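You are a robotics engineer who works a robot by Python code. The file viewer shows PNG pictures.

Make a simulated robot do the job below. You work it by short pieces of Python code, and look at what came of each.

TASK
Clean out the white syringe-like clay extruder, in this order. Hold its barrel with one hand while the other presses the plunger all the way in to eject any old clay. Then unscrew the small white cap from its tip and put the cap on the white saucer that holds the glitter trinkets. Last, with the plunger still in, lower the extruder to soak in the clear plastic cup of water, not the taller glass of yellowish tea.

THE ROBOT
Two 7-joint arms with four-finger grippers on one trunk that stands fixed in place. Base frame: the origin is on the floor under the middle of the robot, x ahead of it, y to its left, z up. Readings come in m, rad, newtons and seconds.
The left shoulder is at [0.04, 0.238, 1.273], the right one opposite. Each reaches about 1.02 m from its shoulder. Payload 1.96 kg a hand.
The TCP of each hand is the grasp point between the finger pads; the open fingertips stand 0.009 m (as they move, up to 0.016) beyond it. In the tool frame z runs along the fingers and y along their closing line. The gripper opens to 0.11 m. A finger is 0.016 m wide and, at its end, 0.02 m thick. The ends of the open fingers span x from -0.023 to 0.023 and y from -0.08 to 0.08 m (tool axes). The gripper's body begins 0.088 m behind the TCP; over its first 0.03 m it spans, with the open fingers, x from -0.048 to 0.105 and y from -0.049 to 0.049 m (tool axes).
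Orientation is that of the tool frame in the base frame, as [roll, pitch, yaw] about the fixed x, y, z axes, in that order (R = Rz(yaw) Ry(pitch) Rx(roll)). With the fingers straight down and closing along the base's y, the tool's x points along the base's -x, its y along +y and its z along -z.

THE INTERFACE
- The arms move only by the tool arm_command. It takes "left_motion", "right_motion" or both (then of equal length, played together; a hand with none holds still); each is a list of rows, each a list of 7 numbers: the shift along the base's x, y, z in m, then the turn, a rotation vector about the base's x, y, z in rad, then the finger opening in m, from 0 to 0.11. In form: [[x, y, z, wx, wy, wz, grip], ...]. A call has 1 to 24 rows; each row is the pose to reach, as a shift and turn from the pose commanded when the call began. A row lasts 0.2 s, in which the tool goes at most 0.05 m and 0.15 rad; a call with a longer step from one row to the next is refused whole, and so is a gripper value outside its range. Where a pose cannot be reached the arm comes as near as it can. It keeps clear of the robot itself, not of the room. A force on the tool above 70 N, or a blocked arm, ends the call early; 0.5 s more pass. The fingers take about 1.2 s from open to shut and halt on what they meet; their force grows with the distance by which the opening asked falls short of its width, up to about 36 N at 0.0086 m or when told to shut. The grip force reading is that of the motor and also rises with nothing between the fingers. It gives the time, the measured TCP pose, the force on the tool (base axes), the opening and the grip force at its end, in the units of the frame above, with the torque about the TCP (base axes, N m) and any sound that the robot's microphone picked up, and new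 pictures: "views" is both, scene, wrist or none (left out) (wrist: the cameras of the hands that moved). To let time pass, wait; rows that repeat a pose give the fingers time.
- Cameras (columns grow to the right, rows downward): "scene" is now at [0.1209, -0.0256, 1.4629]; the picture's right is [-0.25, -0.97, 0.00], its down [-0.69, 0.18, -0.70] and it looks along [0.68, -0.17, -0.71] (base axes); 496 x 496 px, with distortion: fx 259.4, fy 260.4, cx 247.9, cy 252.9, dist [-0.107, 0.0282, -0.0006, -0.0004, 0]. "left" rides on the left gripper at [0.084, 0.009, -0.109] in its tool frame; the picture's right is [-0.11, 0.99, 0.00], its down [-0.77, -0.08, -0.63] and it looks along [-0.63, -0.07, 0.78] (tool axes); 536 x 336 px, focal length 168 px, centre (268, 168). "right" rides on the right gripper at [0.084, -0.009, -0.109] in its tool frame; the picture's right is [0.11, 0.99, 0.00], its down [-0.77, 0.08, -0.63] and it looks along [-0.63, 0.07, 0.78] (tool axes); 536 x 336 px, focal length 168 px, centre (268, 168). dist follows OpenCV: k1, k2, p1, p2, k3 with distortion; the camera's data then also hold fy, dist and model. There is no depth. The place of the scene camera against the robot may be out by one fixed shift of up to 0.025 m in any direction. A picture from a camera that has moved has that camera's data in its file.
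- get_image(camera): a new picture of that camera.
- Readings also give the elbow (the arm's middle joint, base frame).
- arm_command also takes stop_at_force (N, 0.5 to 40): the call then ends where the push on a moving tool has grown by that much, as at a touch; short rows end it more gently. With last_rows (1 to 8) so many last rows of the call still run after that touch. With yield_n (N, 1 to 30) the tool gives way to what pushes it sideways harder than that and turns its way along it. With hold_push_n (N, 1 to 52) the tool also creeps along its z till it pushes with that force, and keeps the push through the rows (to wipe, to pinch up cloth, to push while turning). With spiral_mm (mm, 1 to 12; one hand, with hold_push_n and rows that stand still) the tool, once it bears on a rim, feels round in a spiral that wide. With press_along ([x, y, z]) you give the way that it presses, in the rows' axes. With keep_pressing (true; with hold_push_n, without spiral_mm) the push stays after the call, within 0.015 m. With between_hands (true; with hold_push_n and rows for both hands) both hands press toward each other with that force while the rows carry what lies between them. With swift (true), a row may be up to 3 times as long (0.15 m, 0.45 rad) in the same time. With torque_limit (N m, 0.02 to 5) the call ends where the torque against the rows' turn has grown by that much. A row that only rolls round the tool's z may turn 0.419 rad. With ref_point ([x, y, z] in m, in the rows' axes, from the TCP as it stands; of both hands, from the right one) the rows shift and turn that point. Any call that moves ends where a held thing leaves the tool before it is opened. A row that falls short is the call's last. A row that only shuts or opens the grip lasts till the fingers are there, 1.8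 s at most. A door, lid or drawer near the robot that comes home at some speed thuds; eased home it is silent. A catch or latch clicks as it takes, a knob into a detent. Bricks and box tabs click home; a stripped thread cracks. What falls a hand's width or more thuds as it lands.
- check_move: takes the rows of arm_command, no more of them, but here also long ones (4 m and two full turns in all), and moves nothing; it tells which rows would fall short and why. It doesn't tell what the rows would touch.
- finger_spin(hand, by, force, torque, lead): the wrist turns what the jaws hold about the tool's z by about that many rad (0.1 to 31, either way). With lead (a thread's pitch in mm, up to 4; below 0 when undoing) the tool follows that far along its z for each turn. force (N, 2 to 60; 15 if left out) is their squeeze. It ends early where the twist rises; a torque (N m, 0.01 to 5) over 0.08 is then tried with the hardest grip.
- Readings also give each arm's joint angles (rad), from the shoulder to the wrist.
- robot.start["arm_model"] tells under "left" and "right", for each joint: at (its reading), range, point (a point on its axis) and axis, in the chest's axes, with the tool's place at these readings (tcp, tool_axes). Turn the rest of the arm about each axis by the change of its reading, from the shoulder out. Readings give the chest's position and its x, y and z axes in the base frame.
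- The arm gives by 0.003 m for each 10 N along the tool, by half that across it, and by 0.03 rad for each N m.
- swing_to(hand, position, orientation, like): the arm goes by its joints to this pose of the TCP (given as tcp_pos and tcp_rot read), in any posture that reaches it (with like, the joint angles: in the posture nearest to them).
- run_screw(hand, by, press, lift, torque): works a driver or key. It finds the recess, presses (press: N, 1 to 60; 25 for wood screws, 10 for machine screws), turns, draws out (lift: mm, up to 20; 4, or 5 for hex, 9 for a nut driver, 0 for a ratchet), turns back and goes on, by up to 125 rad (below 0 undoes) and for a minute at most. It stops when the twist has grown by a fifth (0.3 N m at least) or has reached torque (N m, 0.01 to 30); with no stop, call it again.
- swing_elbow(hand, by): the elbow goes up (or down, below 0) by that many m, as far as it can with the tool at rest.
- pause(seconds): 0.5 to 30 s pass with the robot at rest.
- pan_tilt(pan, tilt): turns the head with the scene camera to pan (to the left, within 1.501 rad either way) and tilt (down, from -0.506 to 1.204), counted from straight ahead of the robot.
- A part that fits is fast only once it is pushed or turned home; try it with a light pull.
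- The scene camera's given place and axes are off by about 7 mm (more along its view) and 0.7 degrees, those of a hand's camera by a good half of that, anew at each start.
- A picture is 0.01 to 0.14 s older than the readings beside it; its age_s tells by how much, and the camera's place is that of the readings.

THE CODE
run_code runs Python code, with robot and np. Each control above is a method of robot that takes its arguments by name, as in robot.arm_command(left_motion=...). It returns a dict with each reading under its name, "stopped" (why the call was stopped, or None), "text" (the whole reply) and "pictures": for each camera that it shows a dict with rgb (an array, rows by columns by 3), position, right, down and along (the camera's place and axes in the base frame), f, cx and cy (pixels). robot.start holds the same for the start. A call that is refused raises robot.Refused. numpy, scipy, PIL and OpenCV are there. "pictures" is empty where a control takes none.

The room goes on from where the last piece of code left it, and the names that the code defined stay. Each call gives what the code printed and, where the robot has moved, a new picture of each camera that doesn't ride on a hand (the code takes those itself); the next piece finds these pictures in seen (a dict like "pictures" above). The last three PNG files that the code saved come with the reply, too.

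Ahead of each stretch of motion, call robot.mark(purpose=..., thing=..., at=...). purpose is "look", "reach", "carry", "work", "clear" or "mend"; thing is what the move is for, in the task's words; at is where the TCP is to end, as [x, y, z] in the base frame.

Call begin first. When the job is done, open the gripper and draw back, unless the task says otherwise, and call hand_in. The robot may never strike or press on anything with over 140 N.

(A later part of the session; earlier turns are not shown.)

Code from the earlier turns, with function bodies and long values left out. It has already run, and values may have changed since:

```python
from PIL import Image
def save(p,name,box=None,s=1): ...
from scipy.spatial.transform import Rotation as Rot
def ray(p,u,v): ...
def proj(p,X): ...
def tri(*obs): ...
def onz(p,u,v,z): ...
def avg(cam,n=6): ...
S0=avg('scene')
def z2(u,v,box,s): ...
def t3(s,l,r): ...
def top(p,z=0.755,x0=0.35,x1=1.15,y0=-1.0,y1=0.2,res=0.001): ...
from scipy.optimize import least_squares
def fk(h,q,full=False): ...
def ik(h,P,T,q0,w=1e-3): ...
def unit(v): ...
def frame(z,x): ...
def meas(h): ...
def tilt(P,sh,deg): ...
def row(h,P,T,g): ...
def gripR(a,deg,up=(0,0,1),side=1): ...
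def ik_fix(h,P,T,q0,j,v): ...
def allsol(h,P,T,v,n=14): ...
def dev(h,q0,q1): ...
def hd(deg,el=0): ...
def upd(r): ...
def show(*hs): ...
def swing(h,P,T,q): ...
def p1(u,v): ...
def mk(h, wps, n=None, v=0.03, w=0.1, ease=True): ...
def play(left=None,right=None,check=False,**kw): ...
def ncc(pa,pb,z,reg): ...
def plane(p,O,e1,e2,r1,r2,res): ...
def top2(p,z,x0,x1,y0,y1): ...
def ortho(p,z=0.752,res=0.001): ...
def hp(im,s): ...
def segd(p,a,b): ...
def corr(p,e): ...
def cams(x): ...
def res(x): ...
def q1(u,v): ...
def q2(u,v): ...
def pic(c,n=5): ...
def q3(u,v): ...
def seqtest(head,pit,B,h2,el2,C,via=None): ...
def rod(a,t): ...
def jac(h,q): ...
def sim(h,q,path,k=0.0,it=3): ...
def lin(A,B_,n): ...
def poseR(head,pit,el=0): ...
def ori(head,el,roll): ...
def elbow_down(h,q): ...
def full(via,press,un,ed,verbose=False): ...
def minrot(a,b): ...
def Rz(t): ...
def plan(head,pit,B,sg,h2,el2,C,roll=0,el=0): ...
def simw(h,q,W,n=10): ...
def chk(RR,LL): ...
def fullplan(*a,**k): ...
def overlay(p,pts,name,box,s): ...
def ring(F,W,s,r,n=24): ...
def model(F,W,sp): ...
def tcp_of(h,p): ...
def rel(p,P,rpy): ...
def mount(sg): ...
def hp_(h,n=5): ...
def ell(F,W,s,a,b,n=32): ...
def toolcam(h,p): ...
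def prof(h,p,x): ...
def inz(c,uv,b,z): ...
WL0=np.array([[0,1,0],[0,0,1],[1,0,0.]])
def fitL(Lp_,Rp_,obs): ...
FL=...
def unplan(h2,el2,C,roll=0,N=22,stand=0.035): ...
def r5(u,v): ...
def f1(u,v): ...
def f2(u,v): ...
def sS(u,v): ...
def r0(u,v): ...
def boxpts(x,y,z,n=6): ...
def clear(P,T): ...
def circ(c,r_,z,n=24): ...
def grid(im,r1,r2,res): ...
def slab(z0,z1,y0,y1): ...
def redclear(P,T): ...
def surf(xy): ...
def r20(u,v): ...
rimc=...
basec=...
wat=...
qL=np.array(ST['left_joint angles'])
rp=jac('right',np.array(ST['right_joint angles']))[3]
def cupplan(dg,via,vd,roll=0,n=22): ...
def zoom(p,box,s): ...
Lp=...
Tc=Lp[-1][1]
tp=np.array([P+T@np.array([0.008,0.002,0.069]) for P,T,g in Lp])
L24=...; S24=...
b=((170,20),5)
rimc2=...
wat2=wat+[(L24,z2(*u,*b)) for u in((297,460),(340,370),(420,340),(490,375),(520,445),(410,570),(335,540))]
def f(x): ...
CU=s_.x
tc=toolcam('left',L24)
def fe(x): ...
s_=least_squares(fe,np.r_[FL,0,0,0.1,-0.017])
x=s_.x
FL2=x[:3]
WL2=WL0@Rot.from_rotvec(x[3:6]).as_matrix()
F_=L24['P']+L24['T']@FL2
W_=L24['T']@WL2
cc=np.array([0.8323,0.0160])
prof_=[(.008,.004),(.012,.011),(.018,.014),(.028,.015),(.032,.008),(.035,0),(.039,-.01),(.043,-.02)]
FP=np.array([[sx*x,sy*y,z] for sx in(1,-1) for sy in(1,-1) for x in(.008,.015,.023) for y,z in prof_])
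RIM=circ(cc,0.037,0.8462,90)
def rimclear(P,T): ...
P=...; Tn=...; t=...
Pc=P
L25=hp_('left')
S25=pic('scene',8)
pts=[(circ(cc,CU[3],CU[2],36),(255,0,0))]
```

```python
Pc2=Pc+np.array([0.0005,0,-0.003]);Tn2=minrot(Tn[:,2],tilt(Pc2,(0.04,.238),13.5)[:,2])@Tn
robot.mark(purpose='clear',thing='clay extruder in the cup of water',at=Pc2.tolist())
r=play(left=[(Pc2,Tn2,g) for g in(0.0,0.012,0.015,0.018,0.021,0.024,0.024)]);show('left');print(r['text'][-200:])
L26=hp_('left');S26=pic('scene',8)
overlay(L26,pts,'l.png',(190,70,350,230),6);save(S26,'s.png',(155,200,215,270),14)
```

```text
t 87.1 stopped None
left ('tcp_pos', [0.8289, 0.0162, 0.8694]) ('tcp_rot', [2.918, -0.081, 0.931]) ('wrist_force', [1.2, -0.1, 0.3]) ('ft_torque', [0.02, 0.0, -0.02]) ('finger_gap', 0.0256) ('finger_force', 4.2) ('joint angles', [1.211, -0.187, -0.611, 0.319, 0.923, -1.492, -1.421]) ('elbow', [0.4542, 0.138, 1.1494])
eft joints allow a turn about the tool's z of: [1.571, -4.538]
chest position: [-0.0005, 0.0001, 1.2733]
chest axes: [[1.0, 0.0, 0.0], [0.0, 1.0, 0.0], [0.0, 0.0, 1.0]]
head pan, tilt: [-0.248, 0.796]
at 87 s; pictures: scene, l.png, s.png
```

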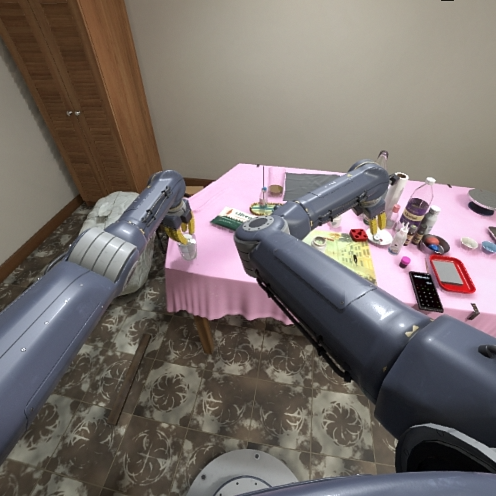

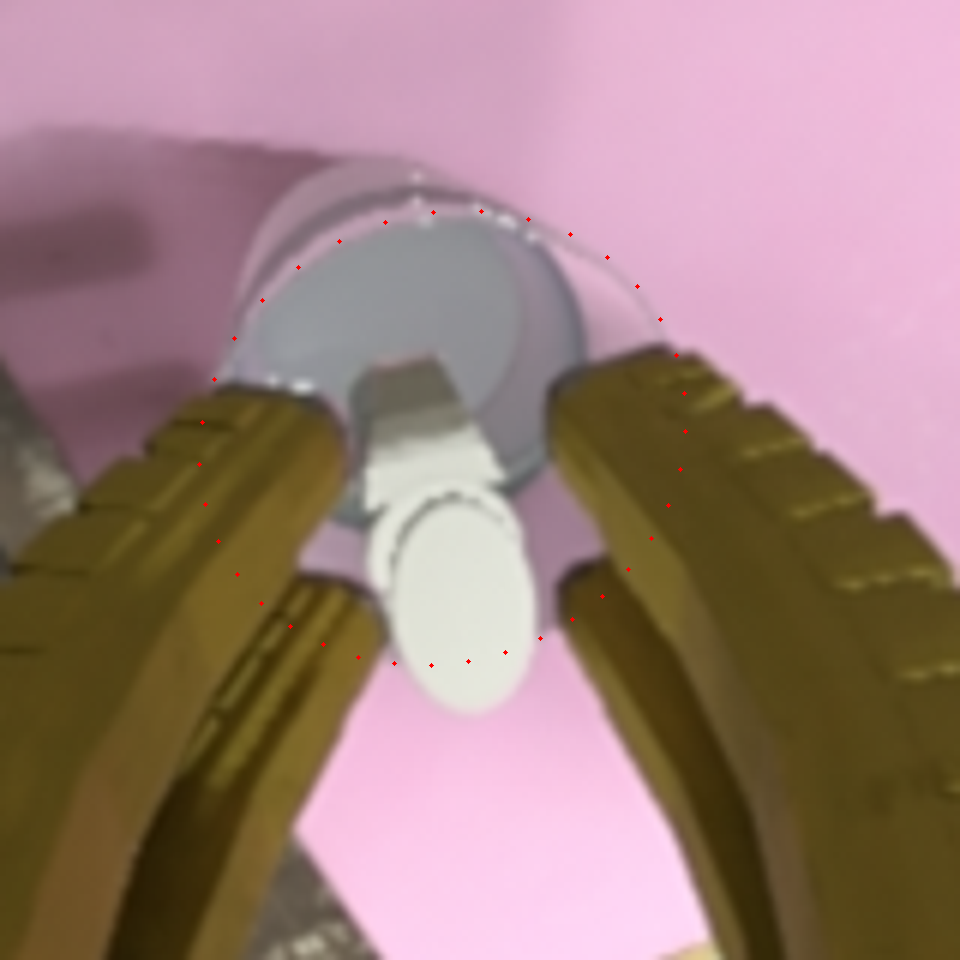

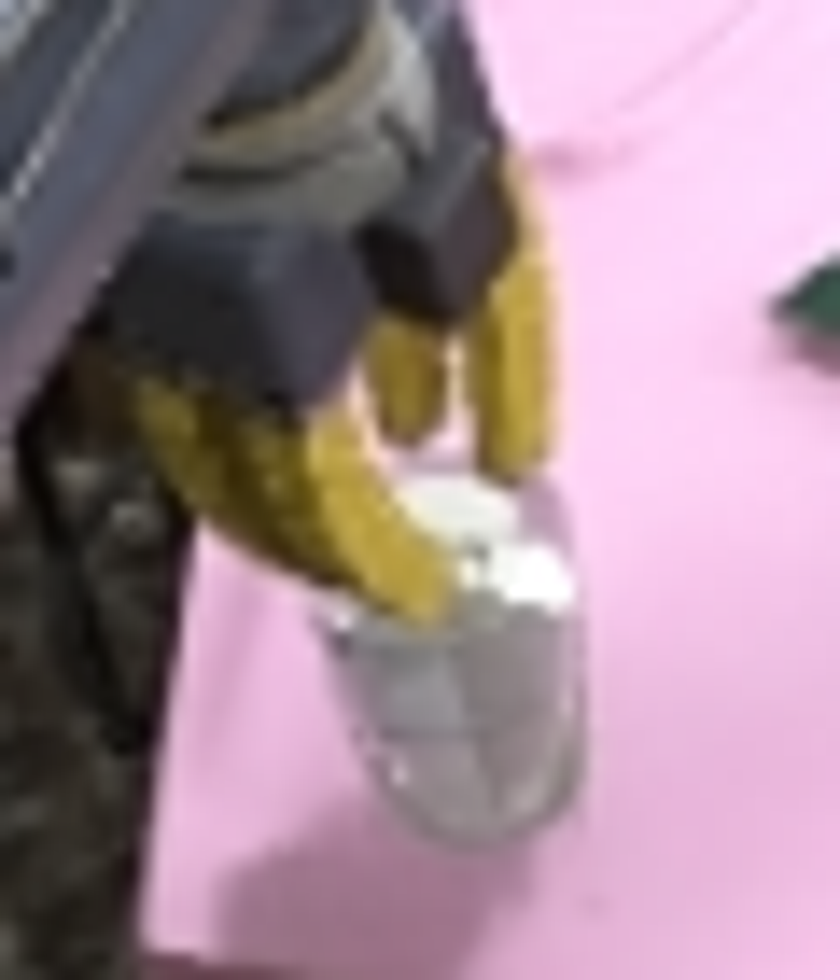

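```python
Pup=Pc2+np.array([-0.03,0.012,0.085])
robot.mark(purpose='clear',thing='clay extruder in the cup of water',at=Pup.tolist())
r=play(left=mk('left',[(Pc2+[-0.001,0,0.006],Tn2,0.04),(Pc2+[-0.005,0.001,0.03],Tn2,0.06),(Pup,Tn2,0.09)],n=7));show('left')
L27=hp_('left',8);S27=pic('scene',10)
overlay(L27,pts,'l.png',(200,70,310,180),9);save(S27,'s.png',(165,215,210,268),18)
```

```text
t 89.0 stopped None
left ('tcp_pos', [0.7979, 0.0274, 0.9551]) ('tcp_rot', [2.913, -0.085, 0.933]) ('wrist_force', [-0.2, -0.3, 0.4]) ('ft_torque', [-0.02, 0.01, -0.01]) ('finger_gap', 0.0899) ('finger_force', 1.2) ('joint angles', [1.08, -0.089, -0.501, 0.899, 1.066, -2.051, -1.066]) ('elbow', [0.44, 0.1859, 1.0905])
at 89 s; pictures: scene, l.png, s.png
```

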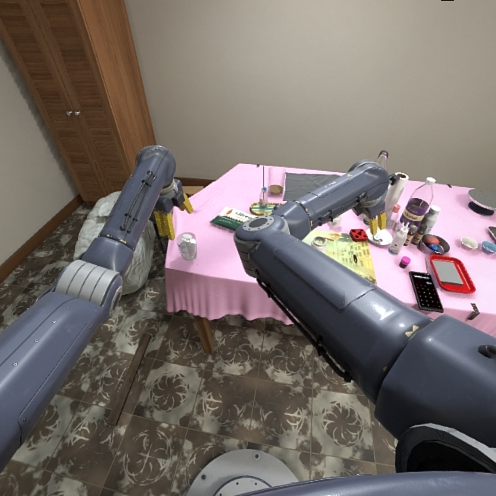

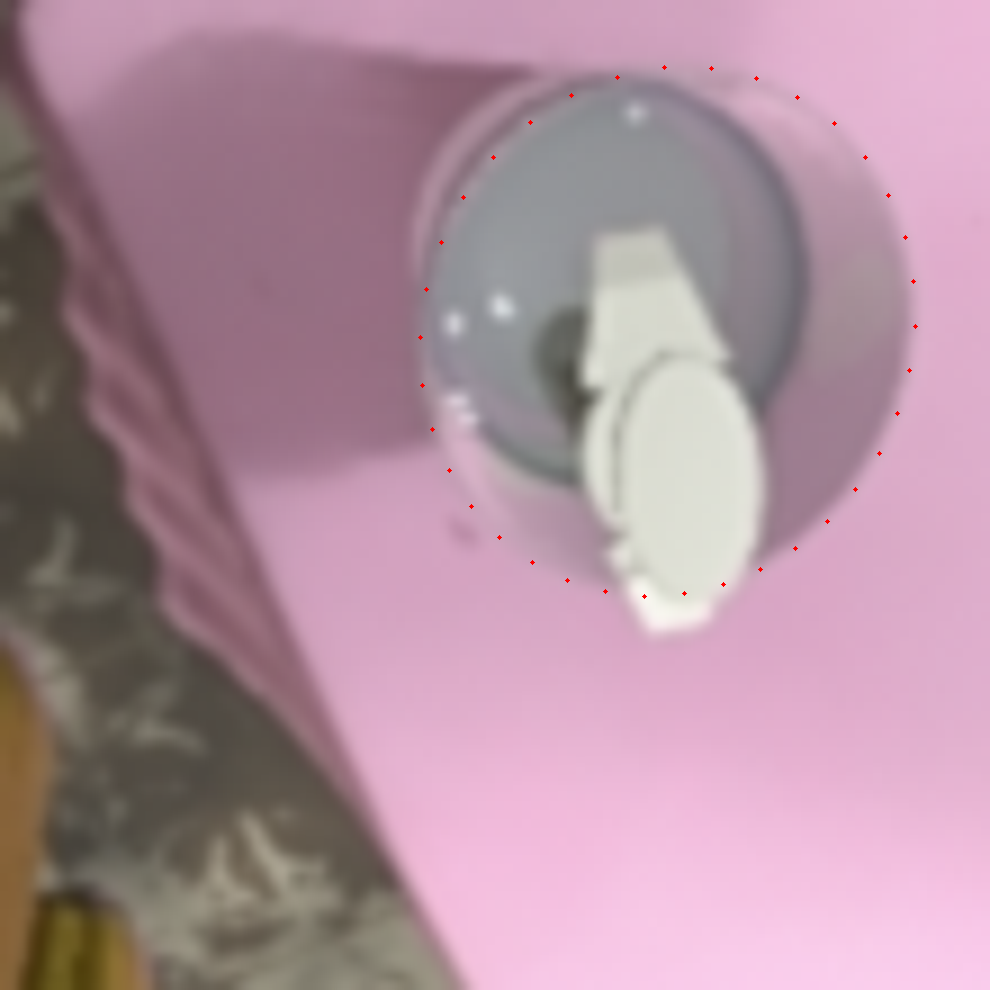

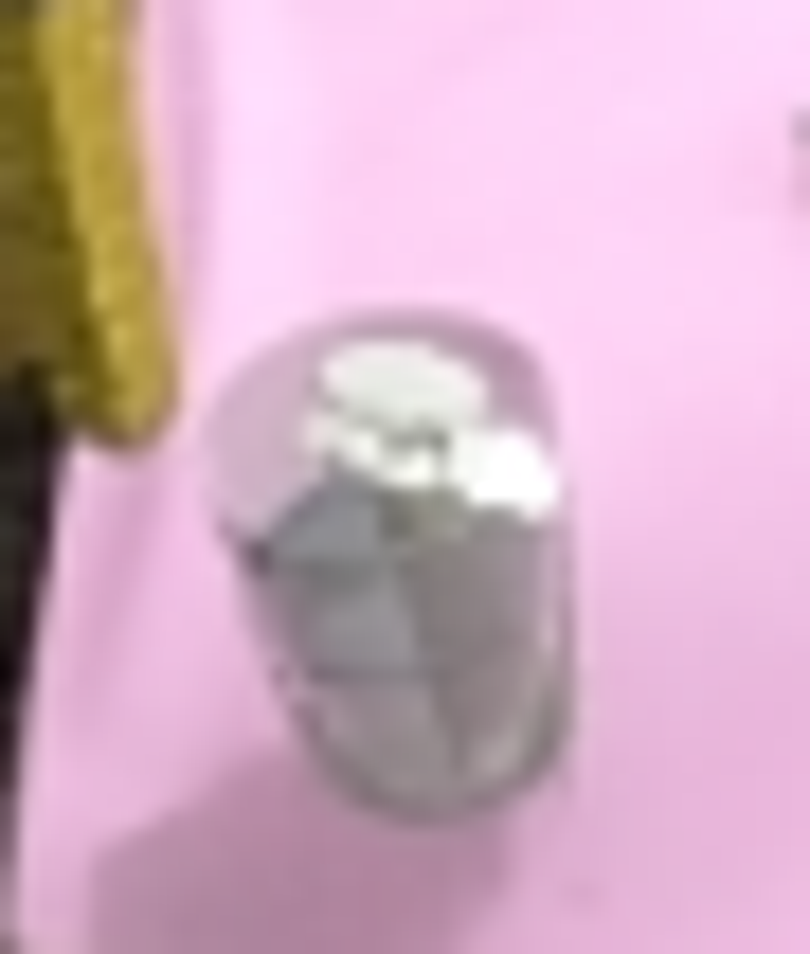

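```python
bl7=((200,70),9);bs7=((165,215),18);bl6=((190,70),6)
Wi=Tn2@WL0
def fe(x):
    W=Wi@Rot.from_rotvec(x[3:6]).as_matrix();F=x[:3];sp=x[6];S=corr(S27,np.r_[x[7:9],0,0,0,0]);L6_=corr(L26,np.r_[x[9:12],0,0,0])
    o=[(L27,bl7,(630,234),(.0083,.030,0),.5),(L27,bl7,(680,626),(.0083,-.030,0),.5),(L27,bl7,(664,455),(0,0,0),.9),(L27,bl7,(678,358),(sp,.0175,0),.5),(L27,bl7,(695,598),(sp,-.0175,0),.7),(L27,bl7,(582,358),(.079,0,0),.7),
       (S,bs7,(402,382),(sp,0,0),.4),(S,bs7,(535,497),(.0083,-.030,0),.6),(S,bs7,(315,430),(.0083,.030,0),.9),(S,bs7,(410,452),(0,0,0),.5),
       (L6_,bl6,(452,500),(sp,.0175,0),.7),(L6_,bl6,(475,713),(sp,-.0175,0),.7),(L6_,bl6,(405,365),(.0083,.030,0),.7),(L6_,bl6,(440,480),(0,.0125,0),.8)]
    return np.r_[np.concatenate([(proj(c,F+W@np.array(X_))-z2(*uv,*b))/sg for c,b,uv,X_,sg in o]),x[7:9]/0.003,x[9:12]/0.001]
s_=least_squares(fe,np.r_[0.826,0.005,0.85,0,0,0,-0.017,np.zeros(5)]);x=s_.x;W=Wi@Rot.from_rotvec(x[3:6]).as_matrix()
print(x,np.sqrt(np.diag(np.linalg.inv(s_.jac.T@s_.jac)))[:7],np.abs(s_.fun).mean());print('axis',W[:,0],'tip',x[:3]+W[:,0]*.079,'wings',[x[:3]+W@np.array([.0083,s*.03,0]) for s in(1,-1)])
R27=hp_('right');save(R27,'r.png',(180,0,400,130),4)
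Image.fromarray(np.vstack([zoom(S0,(160,160,440,300),4),zoom(S27,(160,160,440,300),4)])).save('s.png')
```

```text
[ 0.8214  0.0072  0.8491 -0.0076  0.1936 -0.1436 -0.0163 -0.0027  0.0013  0.     -0.0005 -0.    ] [0.0003 0.0007 0.0021 0.0114 0.0127 0.0127 0.0013] 0.6774707528810103
axis [-0.0143 -0.0625 -0.9979] tip [0.8202 0.0022 0.7703] wings [array([0.8392, 0.0306, 0.839 ]), array([ 0.8033, -0.0173,  0.8426])]
at 89 s; pictures: r.png, s.png
```

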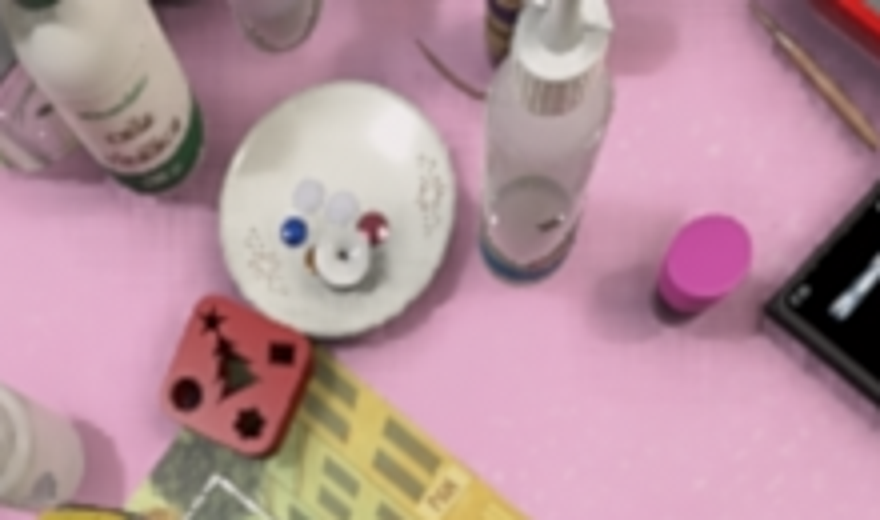

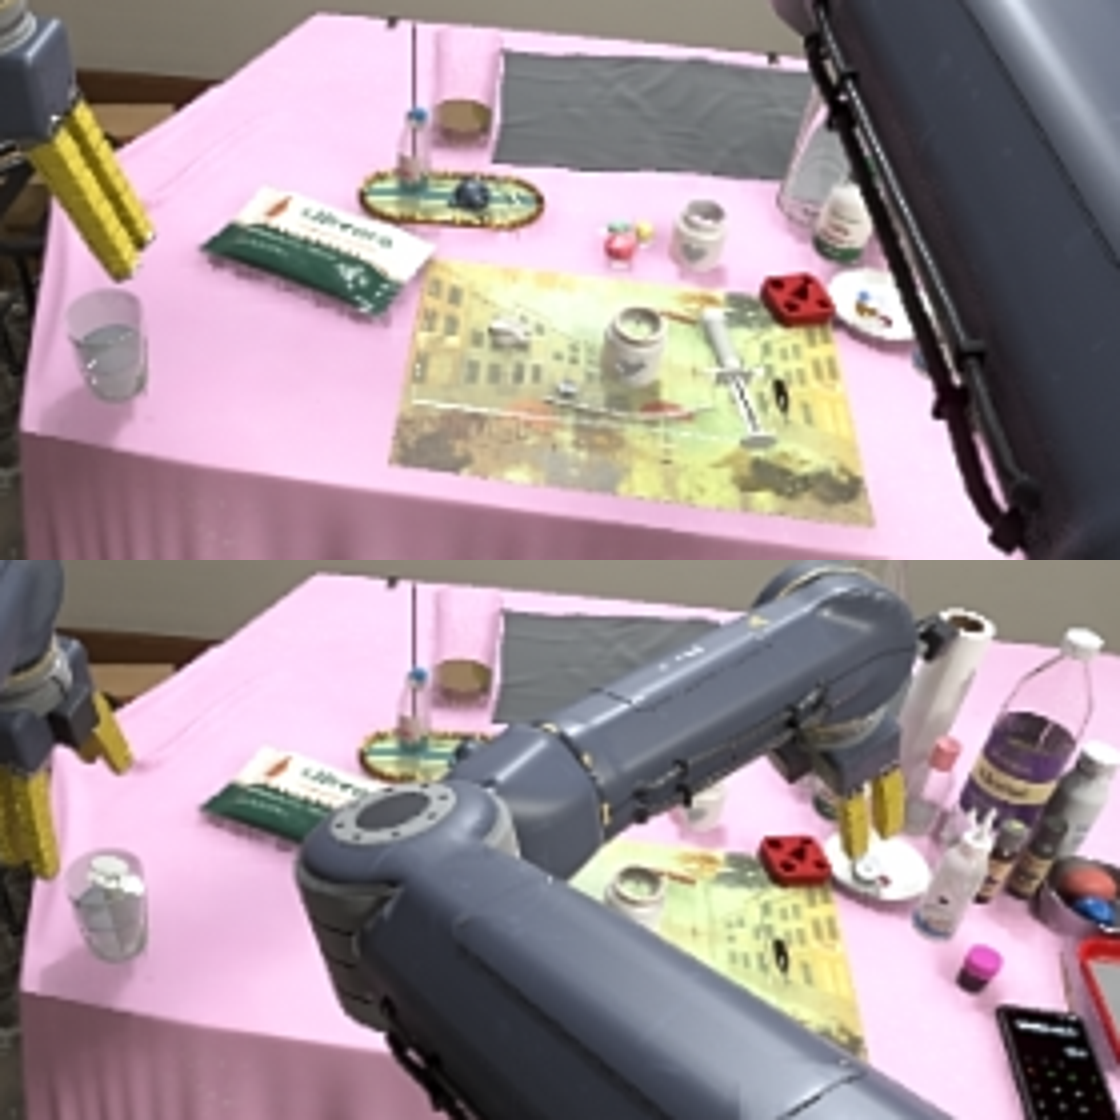

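Request:
hand_in()

```text
Handed in.
```

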